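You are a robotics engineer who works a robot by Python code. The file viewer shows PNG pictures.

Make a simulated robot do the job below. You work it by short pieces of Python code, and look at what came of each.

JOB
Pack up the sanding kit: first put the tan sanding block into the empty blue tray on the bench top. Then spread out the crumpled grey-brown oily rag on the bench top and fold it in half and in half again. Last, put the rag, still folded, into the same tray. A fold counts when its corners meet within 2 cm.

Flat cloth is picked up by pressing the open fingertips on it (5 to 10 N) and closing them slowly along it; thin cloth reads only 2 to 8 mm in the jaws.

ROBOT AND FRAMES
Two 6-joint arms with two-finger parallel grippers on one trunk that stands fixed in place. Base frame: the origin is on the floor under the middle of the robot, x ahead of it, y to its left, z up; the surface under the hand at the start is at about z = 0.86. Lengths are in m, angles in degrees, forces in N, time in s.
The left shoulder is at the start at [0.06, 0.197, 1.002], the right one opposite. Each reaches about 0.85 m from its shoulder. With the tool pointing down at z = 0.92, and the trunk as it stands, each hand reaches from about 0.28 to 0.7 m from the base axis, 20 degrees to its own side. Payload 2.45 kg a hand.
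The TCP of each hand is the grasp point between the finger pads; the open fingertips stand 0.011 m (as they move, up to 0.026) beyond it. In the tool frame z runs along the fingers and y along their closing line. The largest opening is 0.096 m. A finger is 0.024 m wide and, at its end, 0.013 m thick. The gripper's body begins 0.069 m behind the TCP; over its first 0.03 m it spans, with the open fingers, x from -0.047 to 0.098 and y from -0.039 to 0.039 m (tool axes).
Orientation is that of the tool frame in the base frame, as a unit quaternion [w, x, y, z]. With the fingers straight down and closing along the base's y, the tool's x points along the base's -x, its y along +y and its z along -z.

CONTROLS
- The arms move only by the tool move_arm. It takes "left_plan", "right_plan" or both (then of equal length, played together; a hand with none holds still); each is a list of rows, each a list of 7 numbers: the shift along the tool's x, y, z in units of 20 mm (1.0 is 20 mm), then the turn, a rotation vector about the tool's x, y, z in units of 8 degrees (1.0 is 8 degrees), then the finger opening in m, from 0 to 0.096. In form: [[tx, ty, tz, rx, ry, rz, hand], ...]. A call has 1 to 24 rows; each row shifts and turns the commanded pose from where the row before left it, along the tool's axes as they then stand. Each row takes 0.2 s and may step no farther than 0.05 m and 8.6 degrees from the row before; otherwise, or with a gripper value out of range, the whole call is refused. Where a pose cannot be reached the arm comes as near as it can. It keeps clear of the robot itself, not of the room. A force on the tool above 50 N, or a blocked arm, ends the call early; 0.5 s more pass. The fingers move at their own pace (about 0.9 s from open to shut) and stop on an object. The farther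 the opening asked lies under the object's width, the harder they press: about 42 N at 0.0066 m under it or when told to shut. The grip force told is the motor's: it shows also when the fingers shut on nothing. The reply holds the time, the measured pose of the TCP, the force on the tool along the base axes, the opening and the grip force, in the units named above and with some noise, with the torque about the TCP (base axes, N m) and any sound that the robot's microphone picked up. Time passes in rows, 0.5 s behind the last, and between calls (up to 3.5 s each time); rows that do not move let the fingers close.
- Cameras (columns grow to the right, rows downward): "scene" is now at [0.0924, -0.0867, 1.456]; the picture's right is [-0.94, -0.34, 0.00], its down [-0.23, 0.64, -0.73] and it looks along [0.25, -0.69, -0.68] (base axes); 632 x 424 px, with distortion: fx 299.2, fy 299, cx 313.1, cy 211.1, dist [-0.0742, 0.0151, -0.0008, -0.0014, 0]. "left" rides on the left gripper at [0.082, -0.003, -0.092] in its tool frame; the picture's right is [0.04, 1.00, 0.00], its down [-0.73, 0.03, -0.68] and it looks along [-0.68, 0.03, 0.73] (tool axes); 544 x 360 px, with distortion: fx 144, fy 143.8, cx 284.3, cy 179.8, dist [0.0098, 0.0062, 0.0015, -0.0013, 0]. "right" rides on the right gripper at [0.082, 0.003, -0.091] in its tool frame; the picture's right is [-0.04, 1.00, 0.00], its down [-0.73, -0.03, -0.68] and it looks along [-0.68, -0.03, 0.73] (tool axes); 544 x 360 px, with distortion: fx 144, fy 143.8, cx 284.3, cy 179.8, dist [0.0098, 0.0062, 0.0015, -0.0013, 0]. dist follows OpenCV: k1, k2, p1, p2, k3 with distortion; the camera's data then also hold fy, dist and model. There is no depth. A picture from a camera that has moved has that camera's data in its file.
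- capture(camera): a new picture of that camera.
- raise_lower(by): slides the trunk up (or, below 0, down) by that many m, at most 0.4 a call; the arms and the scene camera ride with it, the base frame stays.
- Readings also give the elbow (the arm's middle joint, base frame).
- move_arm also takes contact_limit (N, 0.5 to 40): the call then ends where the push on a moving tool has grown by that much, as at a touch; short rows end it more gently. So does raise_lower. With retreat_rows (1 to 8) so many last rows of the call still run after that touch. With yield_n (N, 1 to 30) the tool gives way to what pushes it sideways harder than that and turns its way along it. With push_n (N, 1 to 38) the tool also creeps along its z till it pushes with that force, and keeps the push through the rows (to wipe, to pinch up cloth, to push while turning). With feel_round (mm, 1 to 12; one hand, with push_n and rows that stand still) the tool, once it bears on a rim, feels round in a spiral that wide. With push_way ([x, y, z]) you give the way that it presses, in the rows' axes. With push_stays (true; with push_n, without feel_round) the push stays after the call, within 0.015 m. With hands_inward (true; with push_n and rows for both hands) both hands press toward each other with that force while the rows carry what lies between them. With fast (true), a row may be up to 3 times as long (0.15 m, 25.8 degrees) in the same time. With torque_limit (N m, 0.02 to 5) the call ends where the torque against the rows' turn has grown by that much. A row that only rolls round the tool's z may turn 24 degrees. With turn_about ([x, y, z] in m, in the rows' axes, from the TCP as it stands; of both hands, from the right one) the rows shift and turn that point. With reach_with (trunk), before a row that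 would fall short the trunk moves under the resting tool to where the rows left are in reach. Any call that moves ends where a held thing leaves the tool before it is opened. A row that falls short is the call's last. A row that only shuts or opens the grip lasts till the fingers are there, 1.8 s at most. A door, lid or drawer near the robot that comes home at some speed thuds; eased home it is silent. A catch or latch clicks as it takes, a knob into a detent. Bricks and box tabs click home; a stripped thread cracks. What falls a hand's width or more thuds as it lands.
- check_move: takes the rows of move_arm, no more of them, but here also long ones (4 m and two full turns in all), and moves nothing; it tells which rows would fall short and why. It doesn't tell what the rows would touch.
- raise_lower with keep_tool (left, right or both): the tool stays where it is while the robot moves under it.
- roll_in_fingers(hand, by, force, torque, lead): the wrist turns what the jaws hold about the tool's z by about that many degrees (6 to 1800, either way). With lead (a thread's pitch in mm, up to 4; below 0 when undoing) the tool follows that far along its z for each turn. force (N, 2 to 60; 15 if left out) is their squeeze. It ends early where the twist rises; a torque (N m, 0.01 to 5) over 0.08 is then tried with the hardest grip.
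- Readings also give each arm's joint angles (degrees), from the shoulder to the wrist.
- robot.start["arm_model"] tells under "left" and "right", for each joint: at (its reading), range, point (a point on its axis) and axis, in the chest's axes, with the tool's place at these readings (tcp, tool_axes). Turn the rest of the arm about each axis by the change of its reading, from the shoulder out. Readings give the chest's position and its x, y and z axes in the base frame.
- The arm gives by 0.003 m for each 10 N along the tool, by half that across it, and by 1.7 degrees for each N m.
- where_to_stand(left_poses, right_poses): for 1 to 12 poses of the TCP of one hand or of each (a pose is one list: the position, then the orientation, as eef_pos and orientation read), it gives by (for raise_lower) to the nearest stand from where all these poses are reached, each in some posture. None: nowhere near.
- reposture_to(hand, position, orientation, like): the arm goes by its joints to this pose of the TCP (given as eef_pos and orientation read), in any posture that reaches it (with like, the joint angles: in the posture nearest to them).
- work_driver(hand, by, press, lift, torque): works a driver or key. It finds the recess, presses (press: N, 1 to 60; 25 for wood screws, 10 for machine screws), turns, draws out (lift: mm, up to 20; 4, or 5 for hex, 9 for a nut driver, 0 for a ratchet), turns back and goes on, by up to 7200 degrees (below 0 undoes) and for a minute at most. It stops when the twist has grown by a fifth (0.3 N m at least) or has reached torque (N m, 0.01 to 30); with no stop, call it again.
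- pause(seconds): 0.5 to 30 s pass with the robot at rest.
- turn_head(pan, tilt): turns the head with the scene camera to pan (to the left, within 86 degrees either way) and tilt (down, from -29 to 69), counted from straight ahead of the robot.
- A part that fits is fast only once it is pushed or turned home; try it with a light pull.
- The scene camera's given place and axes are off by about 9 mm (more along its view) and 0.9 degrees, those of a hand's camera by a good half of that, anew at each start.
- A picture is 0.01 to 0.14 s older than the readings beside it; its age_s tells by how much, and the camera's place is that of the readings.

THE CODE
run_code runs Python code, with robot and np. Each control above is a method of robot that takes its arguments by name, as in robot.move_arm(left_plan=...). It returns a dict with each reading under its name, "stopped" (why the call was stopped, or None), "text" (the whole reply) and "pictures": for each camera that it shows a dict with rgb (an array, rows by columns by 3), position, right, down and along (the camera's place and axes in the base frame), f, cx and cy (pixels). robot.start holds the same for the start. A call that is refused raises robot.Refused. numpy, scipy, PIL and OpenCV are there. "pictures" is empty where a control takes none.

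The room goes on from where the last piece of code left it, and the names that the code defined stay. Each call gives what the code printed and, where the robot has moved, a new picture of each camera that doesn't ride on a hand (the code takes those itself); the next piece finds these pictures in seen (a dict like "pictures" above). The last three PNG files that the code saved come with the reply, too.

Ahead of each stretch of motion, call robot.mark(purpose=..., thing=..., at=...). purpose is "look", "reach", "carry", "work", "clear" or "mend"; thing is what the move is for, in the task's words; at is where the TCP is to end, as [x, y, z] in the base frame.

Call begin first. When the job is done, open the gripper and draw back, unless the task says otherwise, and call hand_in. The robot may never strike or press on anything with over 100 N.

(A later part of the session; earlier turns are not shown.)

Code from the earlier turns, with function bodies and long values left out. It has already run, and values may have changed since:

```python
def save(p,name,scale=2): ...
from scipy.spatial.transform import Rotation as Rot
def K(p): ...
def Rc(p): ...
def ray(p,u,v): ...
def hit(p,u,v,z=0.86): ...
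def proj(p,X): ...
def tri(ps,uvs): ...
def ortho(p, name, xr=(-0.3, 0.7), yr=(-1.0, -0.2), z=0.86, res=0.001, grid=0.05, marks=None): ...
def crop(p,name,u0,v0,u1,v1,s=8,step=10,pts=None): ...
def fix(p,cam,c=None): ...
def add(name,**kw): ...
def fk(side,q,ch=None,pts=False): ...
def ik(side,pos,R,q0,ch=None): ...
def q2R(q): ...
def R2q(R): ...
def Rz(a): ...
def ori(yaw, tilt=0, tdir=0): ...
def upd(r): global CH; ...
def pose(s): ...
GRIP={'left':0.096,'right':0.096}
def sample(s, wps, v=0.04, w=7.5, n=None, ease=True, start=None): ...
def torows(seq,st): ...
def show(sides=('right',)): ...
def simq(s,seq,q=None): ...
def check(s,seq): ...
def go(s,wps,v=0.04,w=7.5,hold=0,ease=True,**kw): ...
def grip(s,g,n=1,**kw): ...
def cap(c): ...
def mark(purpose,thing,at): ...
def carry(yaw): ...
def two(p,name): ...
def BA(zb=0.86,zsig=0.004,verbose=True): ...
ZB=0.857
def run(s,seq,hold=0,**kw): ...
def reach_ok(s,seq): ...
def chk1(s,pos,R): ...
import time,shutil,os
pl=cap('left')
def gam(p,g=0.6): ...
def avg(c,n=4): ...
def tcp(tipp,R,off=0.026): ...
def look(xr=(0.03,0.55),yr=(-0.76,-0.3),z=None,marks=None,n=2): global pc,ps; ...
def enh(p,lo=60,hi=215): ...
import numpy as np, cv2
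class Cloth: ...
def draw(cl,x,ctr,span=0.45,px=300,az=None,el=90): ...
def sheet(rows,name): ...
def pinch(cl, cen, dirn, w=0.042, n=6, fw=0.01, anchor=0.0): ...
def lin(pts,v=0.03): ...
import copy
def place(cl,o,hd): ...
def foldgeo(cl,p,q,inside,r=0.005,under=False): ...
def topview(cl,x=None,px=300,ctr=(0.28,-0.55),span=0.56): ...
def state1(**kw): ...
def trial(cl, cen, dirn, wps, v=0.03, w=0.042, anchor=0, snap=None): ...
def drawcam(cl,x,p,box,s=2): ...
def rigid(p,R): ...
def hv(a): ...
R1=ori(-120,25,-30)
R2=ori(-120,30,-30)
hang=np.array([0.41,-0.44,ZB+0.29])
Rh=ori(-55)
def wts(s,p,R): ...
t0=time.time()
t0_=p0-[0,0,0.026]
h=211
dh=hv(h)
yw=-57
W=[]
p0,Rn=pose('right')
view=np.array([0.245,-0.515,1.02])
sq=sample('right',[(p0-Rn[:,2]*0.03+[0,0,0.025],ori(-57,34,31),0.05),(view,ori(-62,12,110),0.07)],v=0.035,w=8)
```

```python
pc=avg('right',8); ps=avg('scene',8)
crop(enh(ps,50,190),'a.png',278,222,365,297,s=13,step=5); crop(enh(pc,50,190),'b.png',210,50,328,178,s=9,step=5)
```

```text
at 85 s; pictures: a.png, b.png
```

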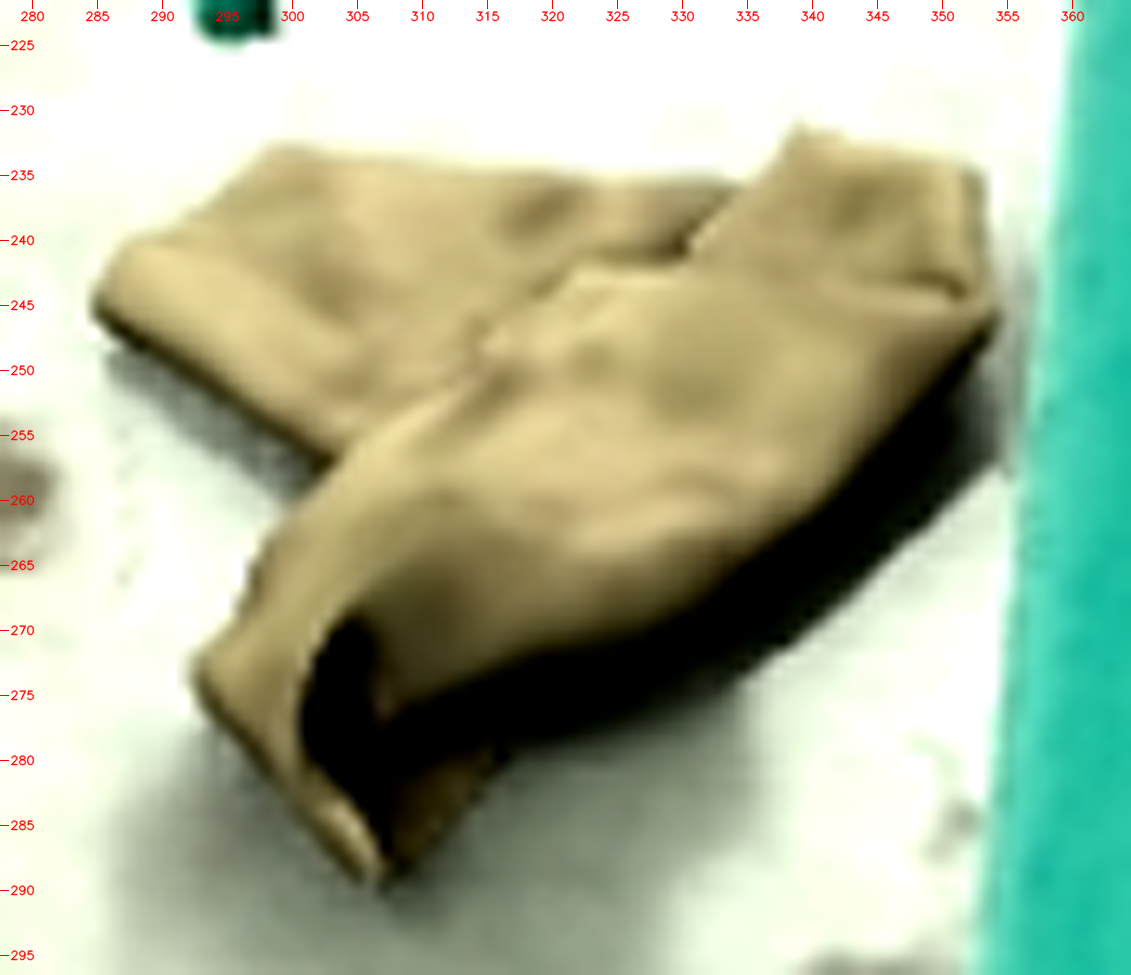

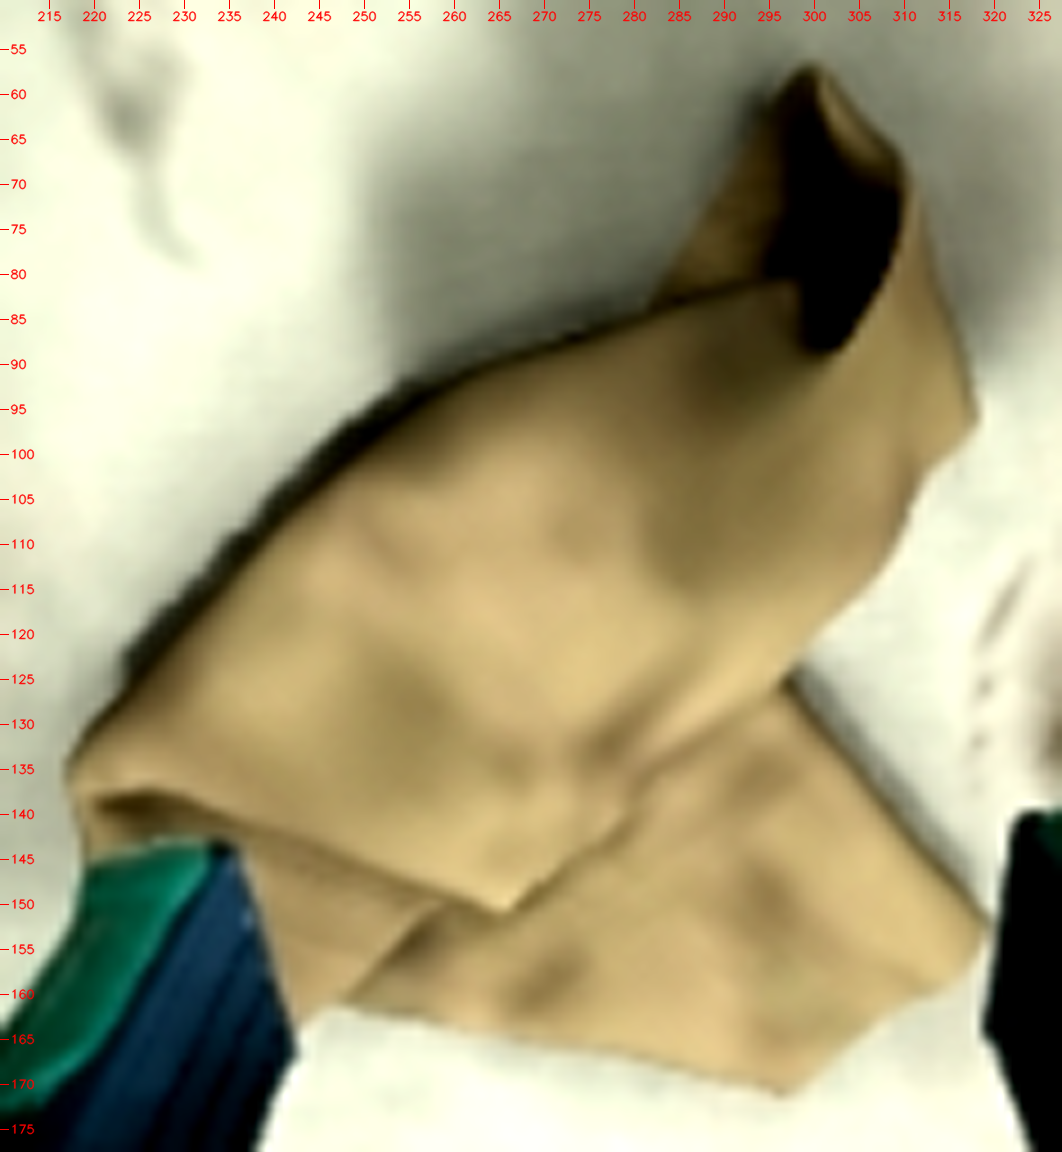

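```python
def dense_uv(cl,m=45):
    u,v=np.meshgrid(np.linspace(0,cl.S,m),np.linspace(0,cl.S2,m),indexing='ij'); return np.stack([u.ravel(),v.ravel()],1)
def state1b(S,S2,**kw):
    cl=Cloth(S=S,S2=S2,**kw); place(cl,(0.187+S*0.989,-0.375+S*0.15),188.6)
    foldgeo(cl,(0.198,-0.4723),(0.385,-0.375),(0.3,-0.5))
    if S2>0.25:
        foldgeo(cl,(0.219,-0.592),(0.32,-0.598),(0.3,-0.5),under=True,r=0.004); foldgeo(cl,(0.31,-0.60),(0.413,-0.452),(0.3,-0.5),under=True,r=0.008)
    else: foldgeo(cl,(0.30,-0.60),(0.413,-0.452),(0.3,-0.5),under=True)
    cl.settle(0.5); return cl
def rollpinch(cl,S):
    o=np.array([0.187+S*0.989,-0.375+S*0.15]); M=Rz(188.6)[:2,:2]; m0=(np.array([0.356,-0.541])-o)@M; n=hv(-30)[:2]@M; t=np.array([-n[1],n[0]])
    uvs=[m0+a*n+b*t for a in (-0.016,0,0.016) for b in (-0.01,0.01)]; X=cl.pin(uvs); cl.last=None
    g=np.array([0.344,-0.5376,0.009]); Y=np.array([g+hv(-30)*a+hv(60)*b*np.sign((X[1]-X[0])@hv(60))+[0,0,z] for a,z in ((-0.0017,0),(0,0.015),(0.0017,0)) for b in (-0.01,0.01)])
    cl.follow([X+(Y-X)*i/3 for i in (1,2,3)],dt=0.1); return (Y-g)@ori(-120)
def tipkeys(relT,start,wps,v=0.03):
    seq=sample('right',[(np.array(p,float),R,0) for p,R in wps],v=v,w=8,start=start,ease=False); return [p-[0,0,ZB]+relT@R.T for p,R,_ in seq],seq[-1][:2]
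rows=[]; t0=time.time()
for S,S2,kw in [(0.226,0.226,dict(N=10,c=0.016,k=60,mu=0.6,mus=0.8)),(0.21,0.29,dict(N=11,c=0.016,k=60,mu=0.6,mus=0.8)),(0.226,0.226,dict(N=11,c=0.022,k=60,kd=3,mu=0.6,mus=1.0,diag=2))]:
    cl=state1b(S,S2,**kw); row=[topview(cl,px=240)]; relT=rollpinch(cl,S); st=(np.array([0.344,-0.5376,0.866]),ori(-120))
    k_,st=tipkeys(relT,st,[([0.333,-0.53,0.979],R1)]); cl.follow(k_); cl.settle(0.3,cl.last); row.append(cv2.resize(drawcam(cl,cl.x+[0,0,ZB],ps,(215,170,345,300),2),(240,240)))
    k_,st=tipkeys(relT,st,[([0.329,-0.528,0.942],R1),([0.303,-0.512,0.912],R2),([0.258,-0.486,0.893],R2)]); cl.follow(k_); row.append(topview(cl,px=240))
    k_,st=tipkeys(relT,st,[([0.30,-0.50,0.98],ori(-116,18,-30)),([0.35,-0.48,1.09],ori(-92,6,-30)),(hang,Rh)],v=0.04); cl.follow(k_); cl.settle(0.4,cl.last); row.append(cv2.resize(drawcam(cl,cl.x+[0,0,ZB],ps,(150,120,310,280),2),(240,240)))
    k_,st=tipkeys(relT,st,[(p+R[:,2]*0.026,R) for p,R,_ in W],v=0.035); cl.follow(k_); cl.release(0.4); row.append(topview(cl,px=240)); rows.append(row); print(time.time()-t0)
sheet(rows,'a.png')
```

```text
7.885717391967773
17.721810579299927
25.635815620422363
at 85 s; pictures: a.png
```

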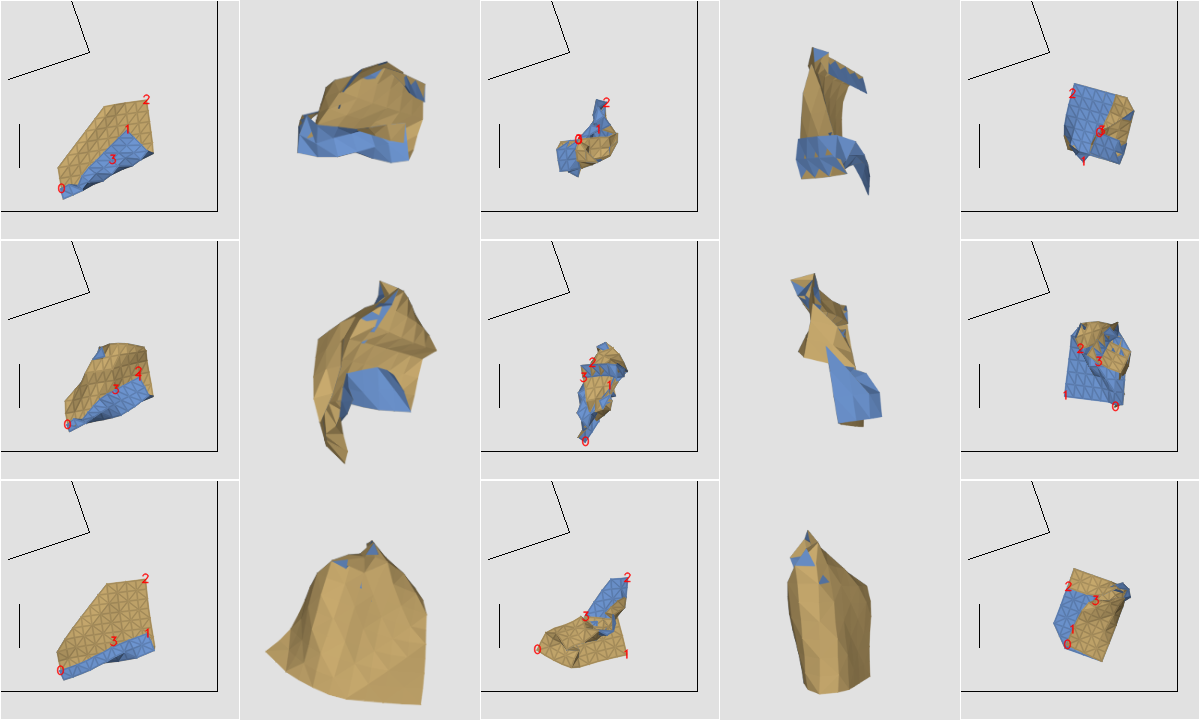

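```python
def laytest(cl,cen,dirn,hd,H,L,tilt=40):
    cl=copy.deepcopy(cl); rel,g=pinch(cl,cen,dirn,w=0.036); d=hv(hd); ax=np.array([d[1],-d[0],0])*-1
    ctr=cl.x.mean(0); s0=np.array([ctr[0],ctr[1],0])
    W_=[np.r_[g,0],np.r_[(g+s0)/2+[0,0,H*0.6],0],np.r_[s0-0.1*d+[0,0,H+0.05],0]]
    cl.follow([p[:3]+rel for p in lin(W_,0.045)]); cl.settle(0.5,cl.last); hangx=cl.x.copy()
    W_=[W_[-1],np.r_[s0-0.08*d+[0,0,H*0.9],0],np.r_[s0+(-0.1+L*0.5)*d+[0,0,H*0.45],tilt/2],np.r_[s0+(-0.1+L)*d+[0,0,0.015],tilt]]
    cl.follow([p[:3]+rel@Rot.from_rotvec(ax*np.radians(p[3])).as_matrix().T for p in lin(W_,0.035)]); cl.release(0.4); return cl,hangx
rows=[[],[],[]]; t0=time.time()
for r_,kw in enumerate([dict(N=11,c=0.016,k=60,mu=0.6,mus=0.8),dict(N=11,c=0.016,k=60,mu=0.6,mus=0.8,diag=1),dict(N=11,c=0.018,k=20,mu=0.6,mus=0.8)]):
    cl=Cloth(S=0.226,**kw); place(cl,(0.17,-0.66),0); cl.settle(0.05)
    for cen,dirn,hd,H,L in [((0.022,0.022),(1,1),225,0.3,0.36),((0.022,0.022),(1,1),45,0.3,0.36),((0.113,0.02),(0,1),270,0.22,0.28),((0.113,0.02),(0,1),90,0.22,0.28)]:
        c2,hx=laytest(cl,cen,dirn,hd,H,L); rows[r_]+=[draw(c2,hx,hx.mean(0),span=0.4,px=150,az=-60,el=25),topview(c2,px=150,ctr=c2.x.mean(0),span=0.4)]
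    print(time.time()-t0)
sheet(rows,'a.png')
```

```text
23.68757724761963
43.79722046852112
62.81989336013794
at 85 s; pictures: a.png
```

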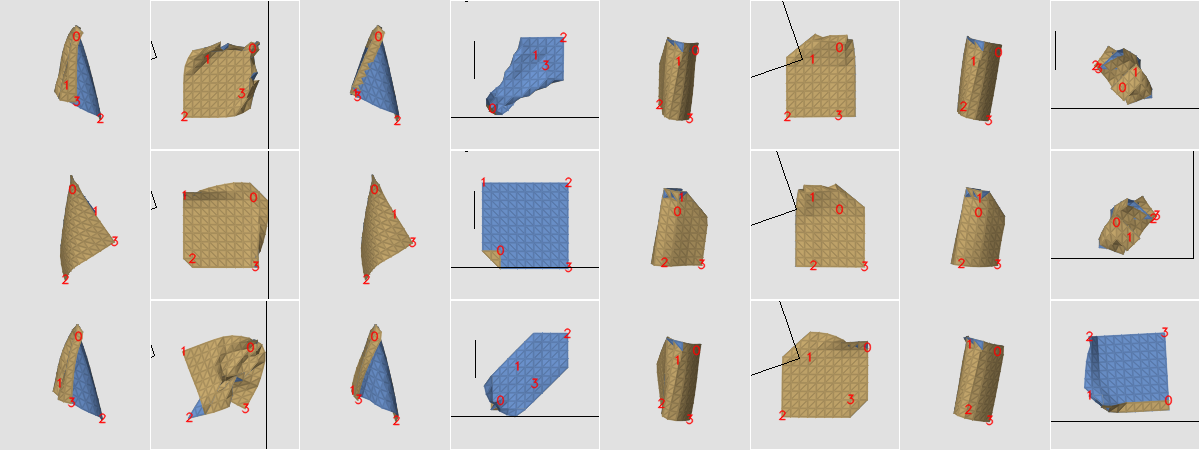

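```python
def okl(p,R):
    t=chk1('left',p,R); return ('every row is in reach' in t) or ('another posture' in t and 'no clear posture' not in t),t
res={}
t0=time.time()
for j2,j4 in [(20,125),(30,112),(40,100),(50,88),(60,72),(70,55),(80,36),(88,20)]:
    lo,hi=-70,-20
    for it in range(6):
        m=(lo+hi)/2; p,R,J=fk('left',[m,j2,0,j4,0,0,0],pts=True); Rr=ori(0,80,-80); ok,t=okl(J[5]+0.2216*Rr[:,2],Rr)
        if ok: hi=m
        else: lo=m
    p,R,J=fk('left',[hi,j2,0,j4,0,0,0],pts=True); res[j2]=hi; print(j2,j4,round(hi,1),'elbow',np.round(J[3],3),'wrist',np.round(J[5],3),t[:110])
print(time.time()-t0)
```

```text
20 125 -66.1 elbow [0.12  0.174 1.333] wrist [ 0.198 -0.065  1.193] every row is in reach
30 112 -63.8 elbow [0.148 0.123 1.319] wrist [ 0.238 -0.118  1.191] left hand would fall short: row 1 (row 1: the arm would meet the robot's body; short by 0.003 m and 1.0 degree
40 100 -45.0 elbow [0.232 0.116 1.281] wrist [ 0.381 -0.091  1.148] left hand would fall short: row 1 (row 1: the arm would meet the robot's body; short by 0.006 m and 2.0 degree
50 88 -39.5 elbow [0.276 0.094 1.24 ] wrist [ 0.443 -0.1    1.111] every row is in reach
60 72 -34.8 elbow [0.313 0.079 1.191] wrist [ 0.506 -0.104  1.083] every row is in reach
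70 55 -31.7 elbow [0.338 0.063 1.137] wrist [ 0.554 -0.108  1.057] every row is in reach
80 36 -28.6 elbow [0.355 0.054 1.079] wrist [ 0.594 -0.1    1.036] every row is in reach
88 20 -26.2 elbow [0.362 0.049 1.031] wrist [ 0.615 -0.087  1.023] left hand would fall short: row 1 (row 1: the arm would meet the robot's body; short by 0.005 m and 1.0 degree
7.064368963241577
at 85 s; pictures: scene
```

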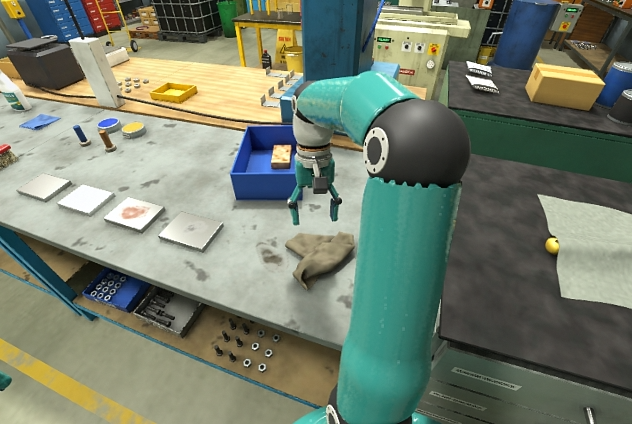

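```python
def j1lim(j2): return np.interp(j2,[0,20,30,35,40,50,60,70,80,88,110],[-66,-66,-60,-50,-45,-39.5,-34.8,-31.7,-28.6,-26.2,-22])
Wl=[]
for j2 in np.arange(0,112,2):
    for j4 in np.arange(12,147,2):
        p,R,J=fk('left',[j1lim(j2),j2,0,j4,0,0,0],pts=True); Wl.append(np.r_[J[5],j2,j4])
Wl=np.array(Wl)
from scipy.interpolate import griddata
xs=np.arange(0.25,0.62,0.04)
print('x   ',np.round(xs,2))
for z in (0.78,0.85,0.92,1.0,1.08,1.15):
    print(z,np.round(griddata(Wl[:,[0,2]],Wl[:,1],np.c_[xs,np.full(len(xs),z)]),3))
```

```text
x    [0.25 0.29 0.33 0.37 0.41 0.45 0.49 0.53 0.57 0.61]
0.78 [ 0.014 -0.01  -0.032 -0.052 -0.07  -0.085 -0.097 -0.104    nan    nan]
0.85 [ 0.022 -0.006 -0.03  -0.052 -0.071 -0.086 -0.097 -0.103 -0.105    nan]
0.92 [ 0.024 -0.005 -0.03  -0.053 -0.073 -0.089 -0.101 -0.107 -0.106    nan]
1.0 [ 0.006 -0.022 -0.045 -0.064 -0.079 -0.091 -0.102 -0.109 -0.108 -0.092]
1.08 [-0.043 -0.052 -0.063 -0.079 -0.09  -0.099 -0.104 -0.107 -0.104 -0.085]
1.15 [-0.089 -0.09  -0.089 -0.091 -0.098 -0.103 -0.104 -0.101 -0.095    nan]
at 85 s; pictures: none, as the robot has not moved
```

```python
def foldtest(cl,H=1.0,tilt0=0,tilt1=45,w=0.036,v=0.025,s0=0.004,over=0.0,snap=None,shape='arc'):
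    cl=copy.deepcopy(cl); S=cl.S
    rel,g=pinch(cl,(s0+w/2,cl.S2/2),(1,0),w=w,anchor=1.0,n=4)
    xe=cl.at((S,cl.S2/2))[0]; a=s0+w   # base of the tab lies a from the edge
    x1=xe-a+0.012+over; xc=(g[0]+x1)/2; r=(x1-g[0])/2; W_=[]
    for th in np.linspace(0,np.pi,13):
        W_.append([xc-r*np.cos(th),g[1],g[2]+H*r*np.sin(th)+0.012*th/np.pi,tilt1*th/np.pi])
    cl.follow([p[:3]+rel@Rot.from_euler('y',p[3],degrees=True).as_matrix().T for p in lin(W_,v)],snap=snap); cl.settle(0.1,cl.last); cl.release(0.5)
    c=cl.corners(); return cl,np.round([np.linalg.norm(c[0]-c[1]),np.linalg.norm(c[3]-c[2])],3)
PARS=[dict(N=11,c=0.016,k=60,mu=0.6,mus=0.8),dict(N=10,c=0.016,k=60,mu=0.6,mus=0.8),dict(N=11,c=0.02,k=20,mu=0.6,mus=0.8),dict(N=11,c=0.016,k=60,kd=2,mu=0.6,mus=0.8,diag=2)]
rows=[]; t0=time.time()
for kw in PARS:
    cl=Cloth(S=0.226,**kw); place(cl,(0.17,-0.66),0); cl.settle(0.05); row=[]
    for H in (0.5,1.0,1.4):
        sn=[]; c2,e=foldtest(cl,H=H,snap=sn); m=sn[len(sn)*6//10]; print(kw,H,e)
        row+=[draw(c2,m,m.mean(0),span=0.36,px=200,az=-120,el=30),topview(c2,px=200,ctr=c2.x.mean(0),span=0.36)]
    rows.append(row)
print(time.time()-t0); sheet(rows,'a.png')
```

```text
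{'N': 11, 'c': 0.016, 'k': 60, 'mu': 0.6, 'mus': 0.8} 0.5 [0.034 0.035]
{'N': 11, 'c': 0.016, 'k': 60, 'mu': 0.6, 'mus': 0.8} 1.0 [0.014 0.115]
{'N': 11, 'c': 0.016, 'k': 60, 'mu': 0.6, 'mus': 0.8} 1.4 [0.006 0.101]
{'N': 10, 'c': 0.016, 'k': 60, 'mu': 0.6, 'mus': 0.8} 0.5 [0.028 0.051]
{'N': 10, 'c': 0.016, 'k': 60, 'mu': 0.6, 'mus': 0.8} 1.0 [0.026 0.037]
{'N': 10, 'c': 0.016, 'k': 60, 'mu': 0.6, 'mus': 0.8} 1.4 [0.04  0.088]
{'N': 11, 'c': 0.02, 'k': 20, 'mu': 0.6, 'mus': 0.8} 0.5 [0.045 0.045]
{'N': 11, 'c': 0.02, 'k': 20, 'mu': 0.6, 'mus': 0.8} 1.0 [0.025 0.025]
{'N': 11, 'c': 0.02, 'k': 20, 'mu': 0.6, 'mus': 0.8} 1.4 [0.006 0.006]
{'N': 11, 'c': 0.016, 'k': 60, 'kd': 2, 'mu': 0.6, 'mus': 0.8, 'diag': 2} 0.5 [0.046 0.046]
{'N': 11, 'c': 0.016, 'k': 60, 'kd': 2, 'mu': 0.6, 'mus': 0.8, 'diag': 2} 1.0 [0.113 0.113]
{'N': 11, 'c': 0.016, 'k': 60, 'kd': 2, 'mu': 0.6, 'mus': 0.8, 'diag': 2} 1.4 [0.05 0.05]
35.97343730926514
at 85 s; pictures: a.png
```

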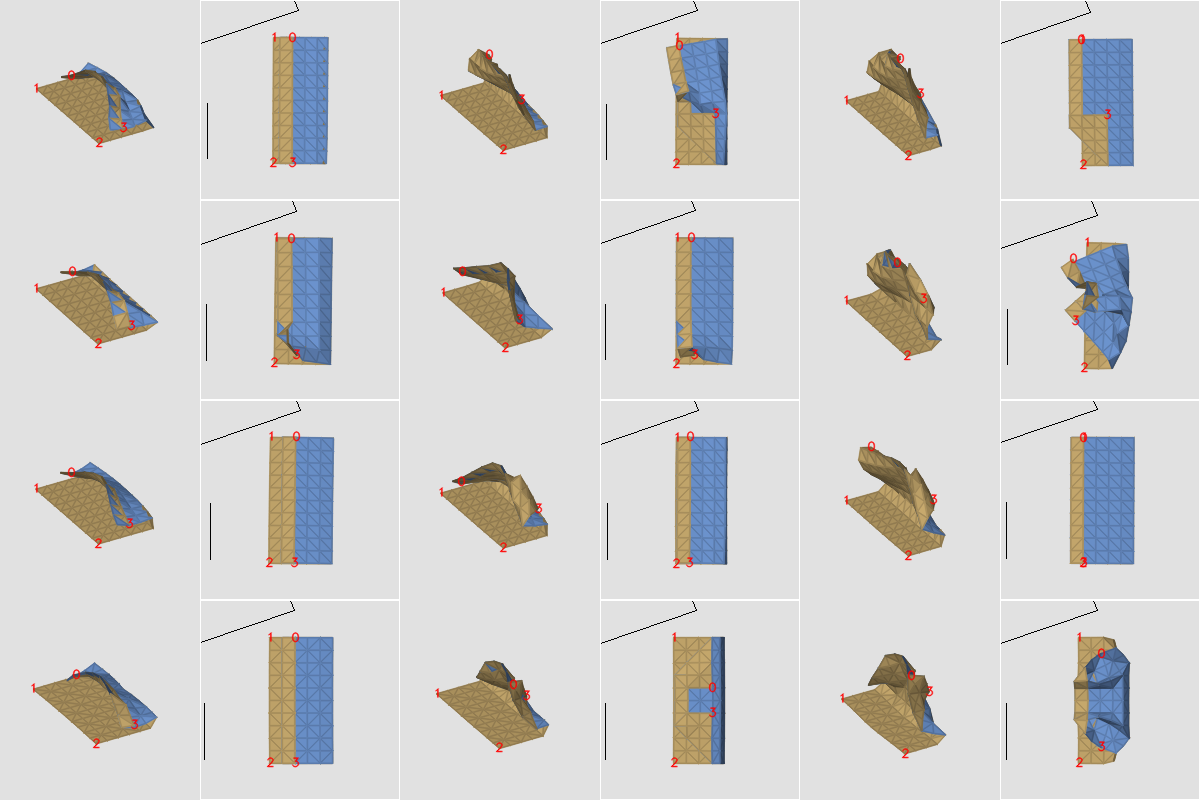

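```python
for n,a,b in [('B',(306.5,289.5),(300,56.7)),('curl',(301,281),(309.5,68)),('cavetop',(304.5,269),(301,89)),('foldend',(292.7,273.3),(318.3,96)),('botedge',(316.5,280),(281.7,83)),('lip',(307,277),(297.5,80.5)),('v1',(322,242),(265.5,151)),('v2',(298.5,232.5),(297.5,171.3)),('v3',(284.7,245),(319.3,152.5)),('v4',(354.3,246),(216.7,135))]:
    X,e=tri([ps,pc],[a,b]); print(n,np.round(X,4),np.round(e,4))
crop(gam(ps,0.5),'a.png',285,255,330,297,s=20,step=5); crop(gam(pc,0.5),'b.png',272,50,325,108,s=17,step=5)
```

```text
B [ 0.2325 -0.4226  0.8639] [0.0004 0.0004]
curl [ 0.2484 -0.4302  0.8792] [0. 0.]
cavetop [ 0.249 -0.456  0.89 ] [0.0004 0.0004]
foldend [ 0.2781 -0.4507  0.8669] [0.0007 0.0007]
botedge [ 0.2221 -0.4594  0.854 ] [0.0001 0.0001]
lip [ 0.241  -0.4482  0.8731] [0.0001 0.0001]
v1 [ 0.241  -0.5637  0.8672] [0.0018 0.0018]
v2 [ 0.3131 -0.5785  0.8614] [0.0001 0.0001]
v3 [ 0.3303 -0.5261  0.863 ] [0.0004 0.0004]
v4 [ 0.1598 -0.5676  0.8793] [0.0011 0.0011]
at 85 s; pictures: a.png, b.png
```

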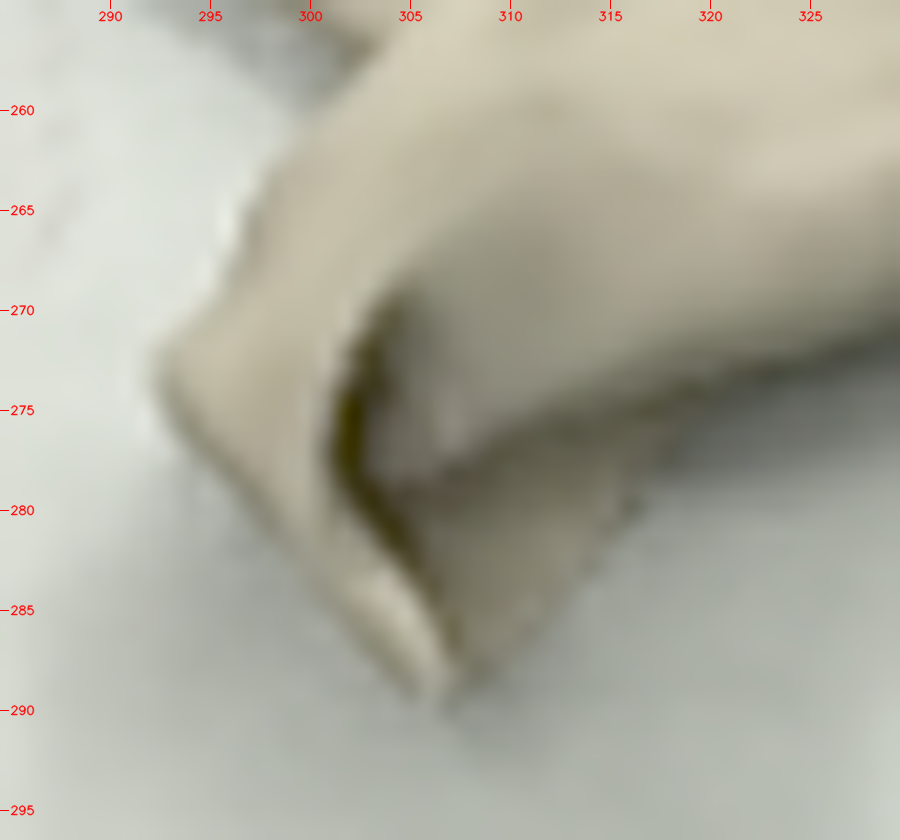

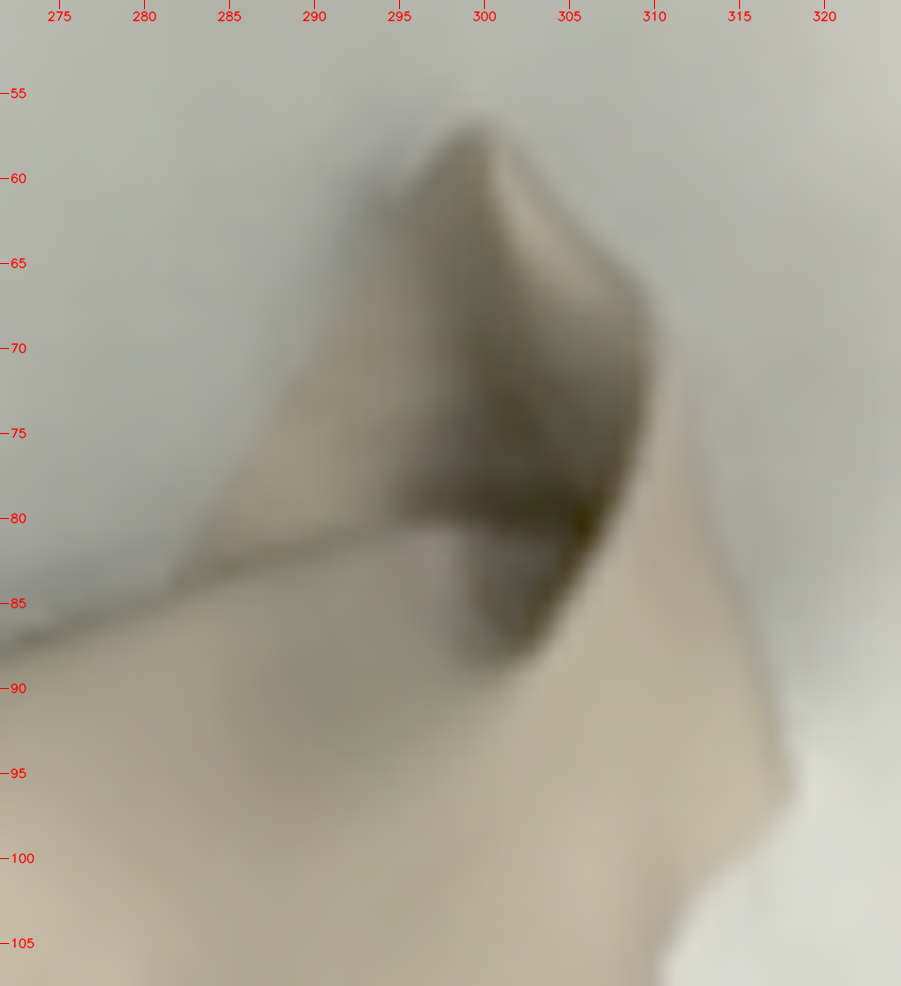

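```python
pB=np.array([0.241,-0.432,0.880]); RB=ori(-65)
mark('reach','grey-brown oily rag',pB)
sq=sample('right',[(pB+[0,0,0.05],RB,0.056),(pB+[0,0,0.012],RB,0.056)],v=0.035)
if reach_ok('right',sq): run('right',sq)
look(xr=(0.17,0.32),yr=(-0.50,-0.38),z=ZB+0.004,marks=[pB+hv(25)*0.028+hv(-65)*s_*0.012 for s_ in (-1,1)]+[pB-hv(25)*0.028+hv(-65)*s_*0.012 for s_ in (-1,1)])
```

```text
right p [ 0.2424 -0.4296  0.8917] z [ 0.  0. -1.] y [0.91 0.42 0.  ] F [0.6, 0.6, 0.2] w 0.0561 gf 0.1 q [44.9, -4.3, 0.0, 133.0, -22.5, 39.0, 36.3]
t 87.4 stopped None chest z 1.0007 ["right joints allow a turn about the tool's z of: [130.0, -210.0]"]
at 87 s; pictures: scene, r.png, o_right.png, o_scene.png
```

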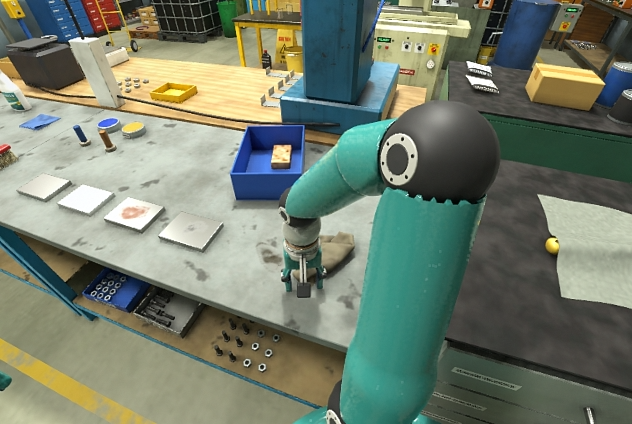

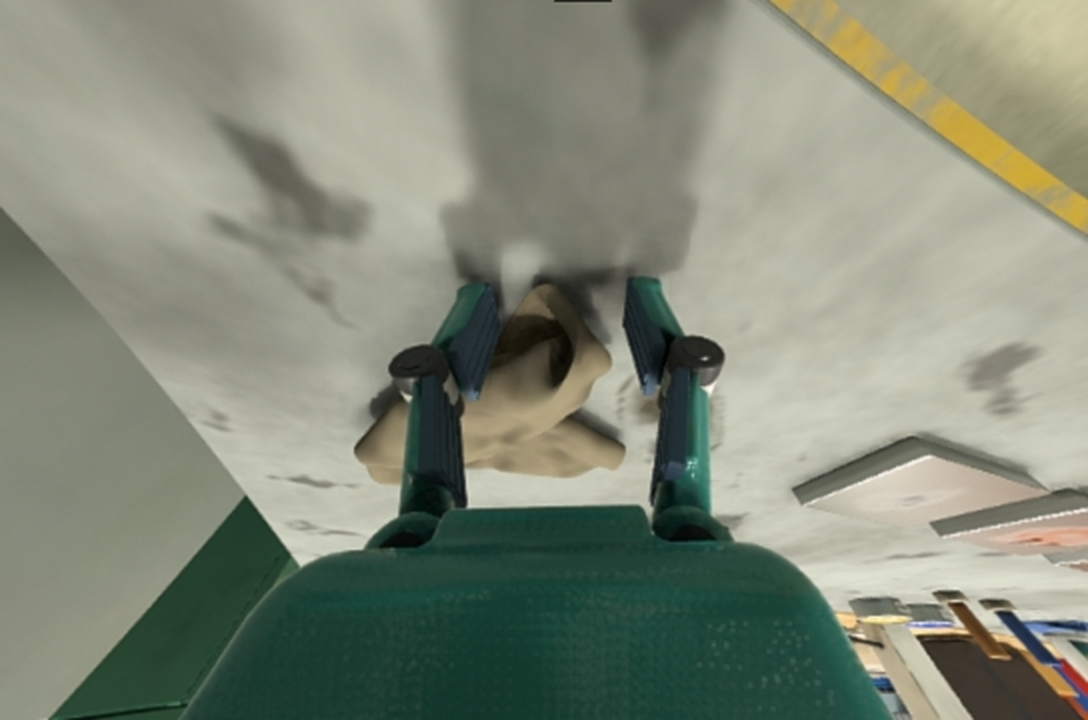

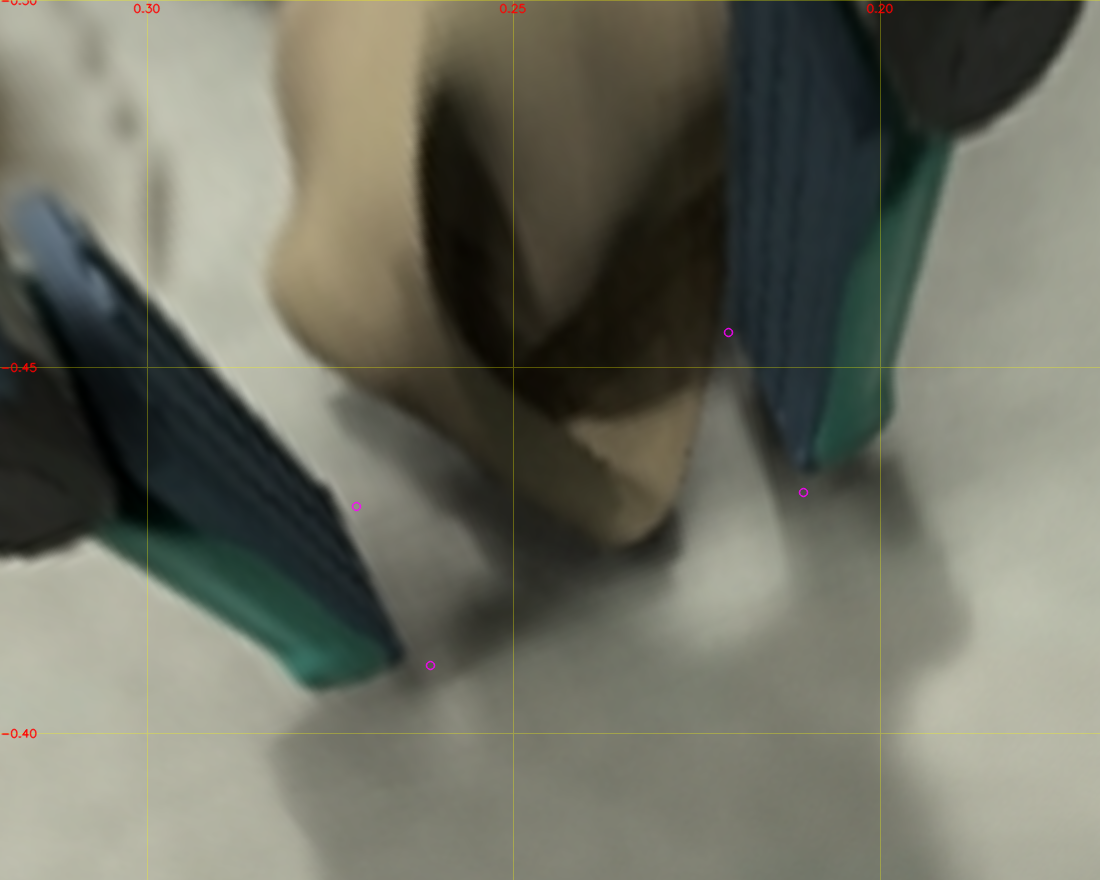

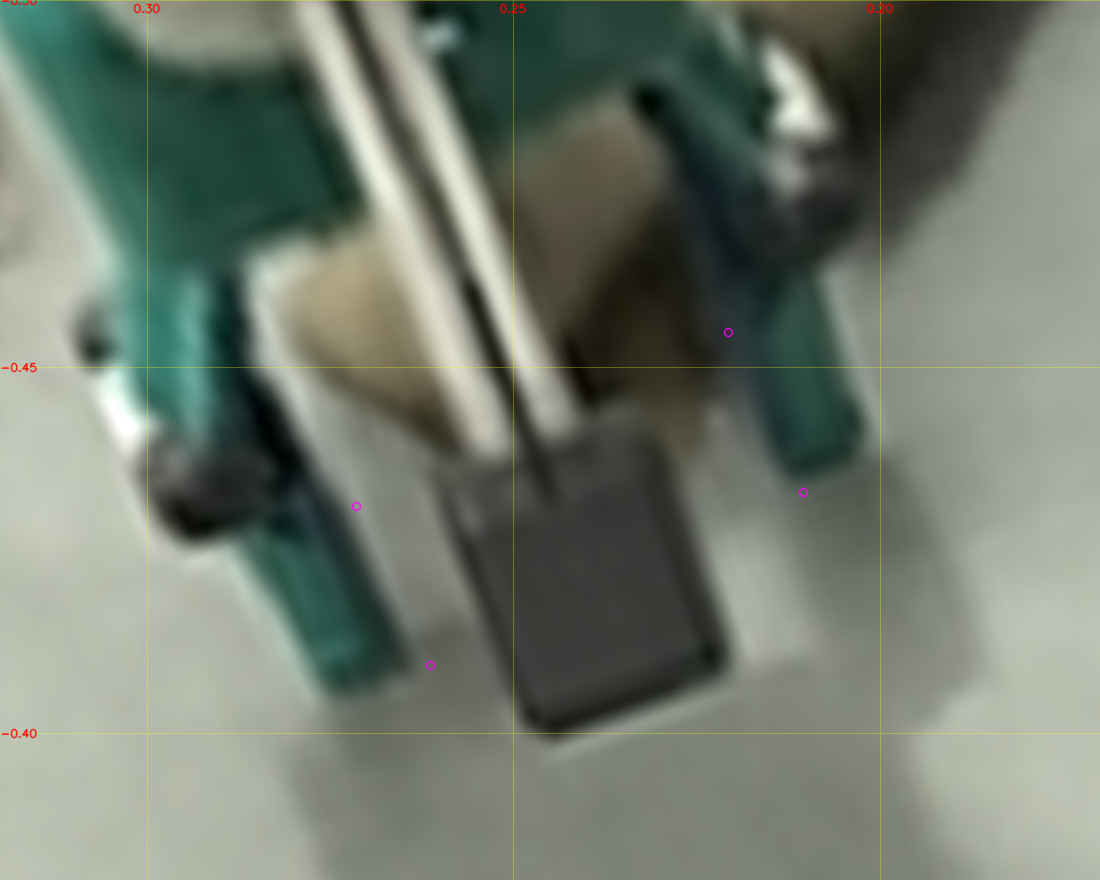

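```python
pc=avg('right',8); crop(gam(pc,0.55),'b.png',235,130,320,215,s=12,step=5)
```

```text
at 87 s; pictures: b.png
```

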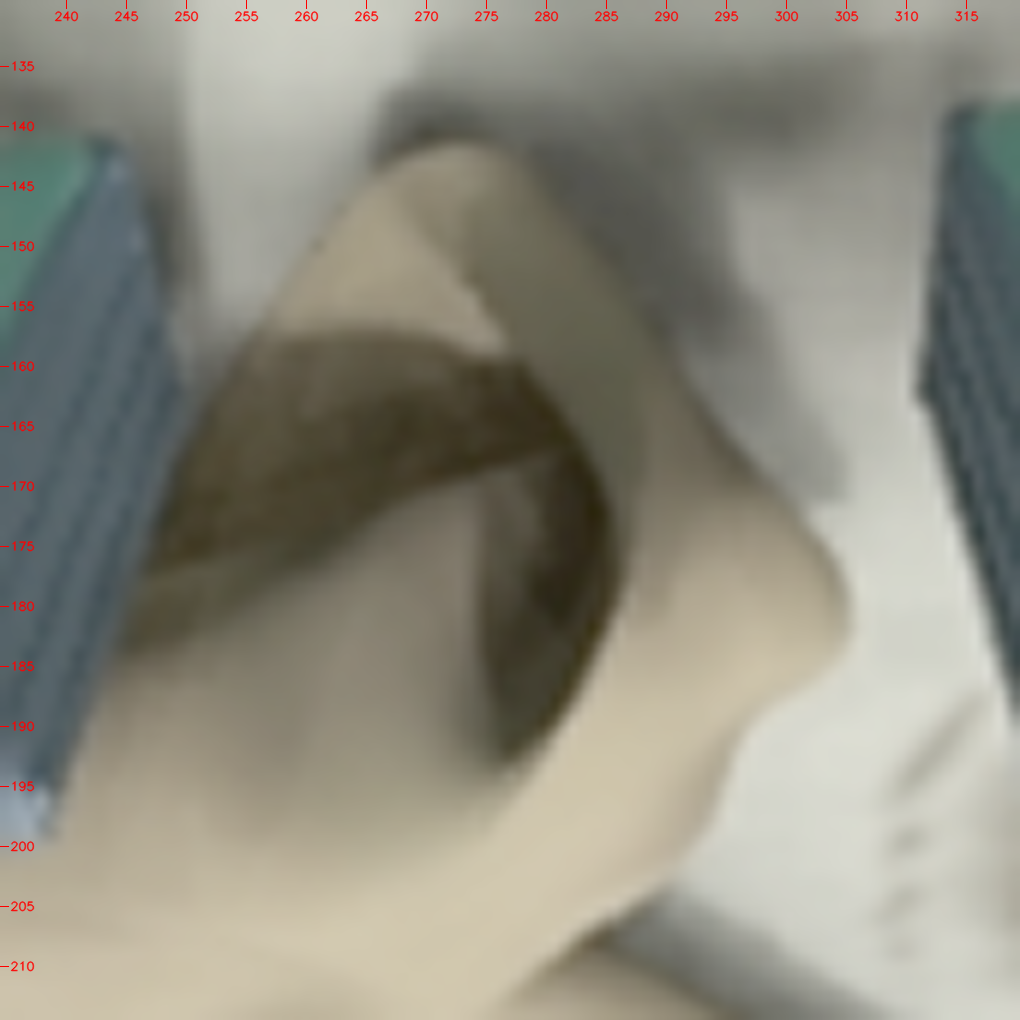

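```python
pB=np.array([0.2415,-0.4335,0.874])
mark('reach','grey-brown oily rag',pB+[0,0,0.006])
go('right',[(pB,RB)],v=0.004,ease=False,contact_limit=2.5)
zt=pose('right')[0][2]
r=upd(robot.move_arm(right_plan=[[0,0,-0.15,0,0,0,0.03],[0,0,-0.12,0,0,0,0.0],[0,0,0,0,0,0,0]])); GRIP['right']=0; show()
pc=cap('right'); crop(gam(pc,0.6),'b.png',220,110,340,230,s=8)
```

```text
right p [ 0.2407 -0.4324  0.8833] z [ 0.  0. -1.] y [0.91 0.42 0.  ] F [-0.3, 0.3, 2.7] w 0.0561 gf 0.1 q [45.6, -2.8, 0.0, 133.1, -23.2, 37.4, 36.6]
t 88.8 stopped stopped in row 4 (right hand): the force on the tool changed by as much as was asked; the commanded pose now lies on the row's line, as far along as the tool got chest z 1.0007 ["right joints allow a turn about the tool's z of: [130.0, -210.0]", "stopped in row 4 (right hand): the force on the tool changed by as much as was asked; the commanded pose now lies on the row's line, as far along as the tool got"]
right p [ 0.2417 -0.4319  0.8881] z [-0.  0. -1.] y [ 0.91  0.42 -0.  ] F [-0.2, 0.3, 1.3] w 0.0025 gf 41.3 q [45.3, -3.5, 0.0, 132.7, -22.8, 38.7, 36.4]
t 90.0 stopped None chest z 1.0007 ["right joints allow a turn about the tool's z of: [130.0, -210.0]"]
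at 90 s; pictures: scene, b.png
```

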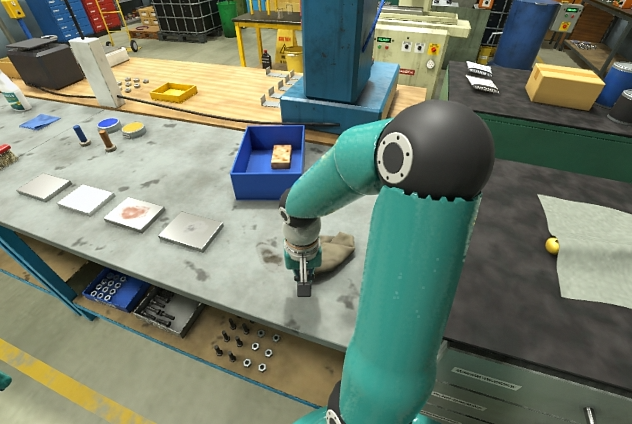

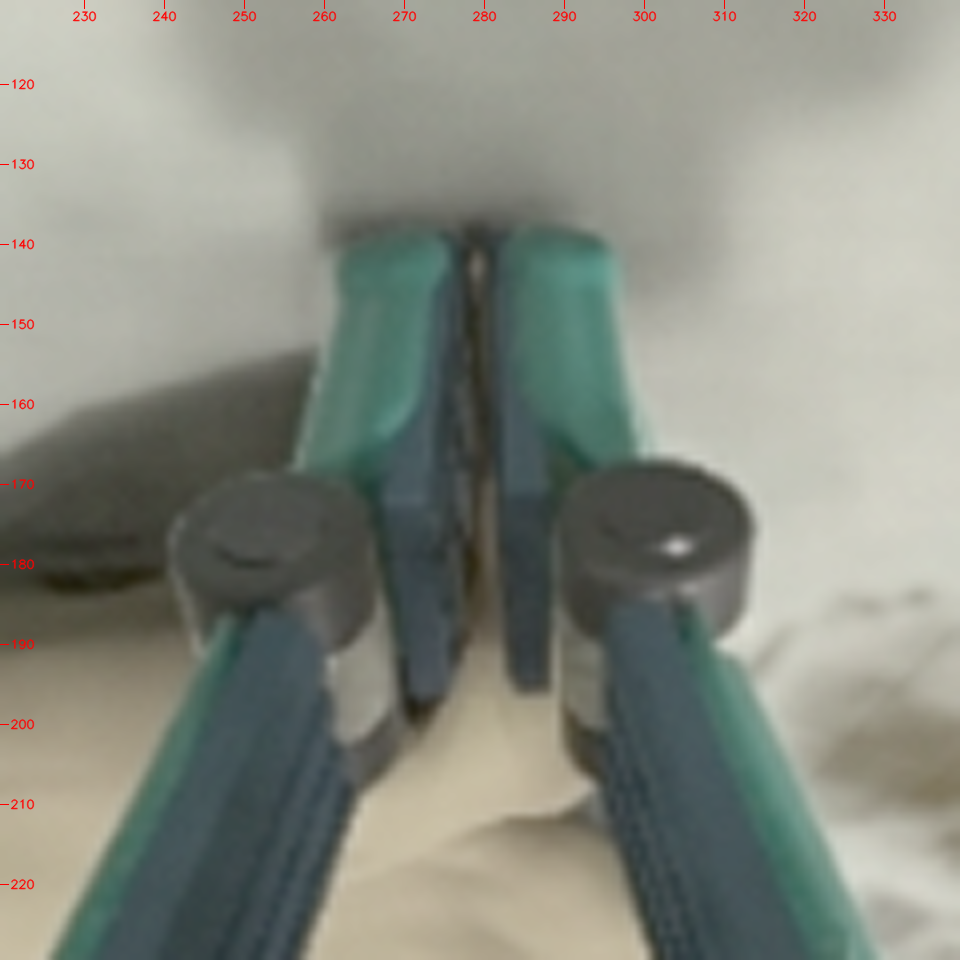

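```python
def run2(sl,sr,hold=0,**kw):
    rl=torows(sl,pose('left')); rr=torows(sr,pose('right'))
    n=max(len(rl),len(rr))+hold
    rl+=[[0,0,0,0,0,0,rl[-1][6]]]*(n-len(rl)); rr+=[[0,0,0,0,0,0,rr[-1][6]]]*(n-len(rr))
    k=int(np.ceil(n/24)); m=int(np.ceil(n/k))
    for i in range(0,n,m):
        r=upd(robot.move_arm(left_plan=rl[i:i+m],right_plan=rr[i:i+m],**kw)); GRIP['left']=rl[i:i+m][-1][6]; GRIP['right']=rr[i:i+m][-1][6]
        r['bad']=bool(r['stopped']) or 'out of reach' in r['text']
        if r['bad']: break
    show(('left','right')); return r
def ok2(sl,sr):
    n=max(len(sl),len(sr)); sl=sl+[sl[-1]]*(n-len(sl)); sr=sr+[sr[-1]]*(n-len(sr))
    if n>24:
        idx=np.unique(np.round(np.linspace(0,n-1,24)).astype(int)); sl=[sl[i] for i in idx]; sr=[sr[i] for i in idx]
    t=robot.check_move(left_plan=torows(sl,pose('left')),right_plan=torows(sr,pose('right')))['text']; ok='every row is in reach' in t
    if not ok: print('CHECK',t)
    return ok
RL=ori(90,80,-90); pL=np.array([0.47,-0.16,1.11])
p0,_=pose('right'); top=np.array([0.42,-0.40,1.31])
wr=[(p0+[0.0,-0.03,0.09],ori(-60,3,-60),0),([0.31,-0.46,1.15],ori(-40,14,-50),0),(top,ori(-15,28,-30),0)]
sr=sample('right',wr,v=0.032); n=len(sr)
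sl=sample('left',[(pL,RL,0.06)],n=n)
print(n); print(np.round(simq('right',sr)[::4])); Ql=simq('left',sl); print(np.round(Ql[::3])); print(ok2(sl,sr))
for pos,R in [([0.47,-0.29,1.10],ori(90,90,-90)),([0.47,-0.29,1.10],ori(90,100,-90)),([0.28,-0.28,1.10],ori(90,85,-100)),([0.47,-0.315,0.885],Rot.from_euler('y',70,degrees=True).as_matrix()@ori(90,90,-90))]:
    q,e=ik('left',np.array(pos),R,Ql[-1,:7]); print(pos,np.round(q),round(e,1),round(float(j1lim(q[1])),1))
```

```text
17
[[ 45.  -5.   0. 131. -22.  41.  34.   0.]
 [ 40. -16.   0. 117. -19.  61.  21.   0.]
 [ 23. -14.   0.  97. -24.  78.  18.   0.]
 [  6.  -7.   0.  74. -30.  90.  11.   0.]
 [ -7.   4.   0.  51. -35.  99.   3.   0.]]
[[-39.  32.   0.  65. -12.  96.  42.   0.]
 [-33.  37.   0.  59.   3.  96.  52.   0.]
 [-28.  37.   0.  63.  19.  89.  62.   0.]
 [-25.  36.   0.  73.  35.  77.  67.   0.]
 [-23.  34.   0.  86.  54.  64.  66.   0.]
 [-24.  34.   0.  98.  78.  54.  58.   0.]]
True
[0.47, -0.29, 1.1] [-35.  50.   0.  88. 102.  52.  45.] 0.0 -39.5
[0.47, -0.29, 1.1] [-34.  54.   0.  89. 112.  62.  35.] 0.0 -37.7
[0.28, -0.28, 1.1] [-48.  34.   0. 118. 111.  51.  43.] 0.0 -51.2
[0.47, -0.315, 0.885] [-30.  77.   0.  82. 111.  61.  91.] 0.0 -29.6
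at 90 s; pictures: scene
```

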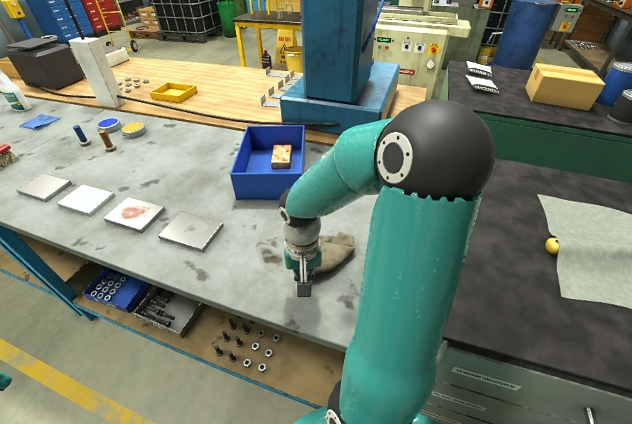

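```python
wr=[(p0+[0.0,-0.03,0.09],ori(-60,2,-60),0),([0.31,-0.46,1.15],ori(-40,10,-50),0),(top,ori(-15,20,-30),0)]
sr=sample('right',wr,v=0.032); sl=sample('left',[(pL,RL,0.06)],n=len(sr))
mark('work','grey-brown oily rag',top)
if ok2(sl,sr): run2(sl,sr,hold=2)
def look3(n=3):
    global pc,ps,pl
    pc=avg('right',n); ps=avg('scene',n); pl=avg('left',n)
    save(gam(pc,0.7),'r.png'); save(gam(pl,0.7),'l.png'); save(gam(ps,0.7),'s.png')
look3()
```

```text
left p [ 0.4684 -0.1609  1.1136] z [ 0.   -0.98 -0.17] y [-1. -0. -0.] F [0.3, 0.2, 0.4] w 0.0608 gf 0.1 q [-24.1, 33.3, 0.0, 99.3, 80.7, 53.1, 56.8]
right p [ 0.4202 -0.3978  1.3102] z [ 0.3  -0.17 -0.94] y [ 0.27  0.96 -0.09] F [-0.8, 0.1, -1.0] w 0.0025 gf 41.6 q [-4.7, 14.7, 0.0, 30.1, -33.6, 113.7, -3.3]
t 94.7 stopped None chest z 1.0007 ["left joints allow a turn about the tool's z of: [230.0, -110.0]", "right joints allow a turn about the tool's z of: [170.0, -170.0]"]
at 96 s; pictures: scene, r.png, l.png, s.png
```

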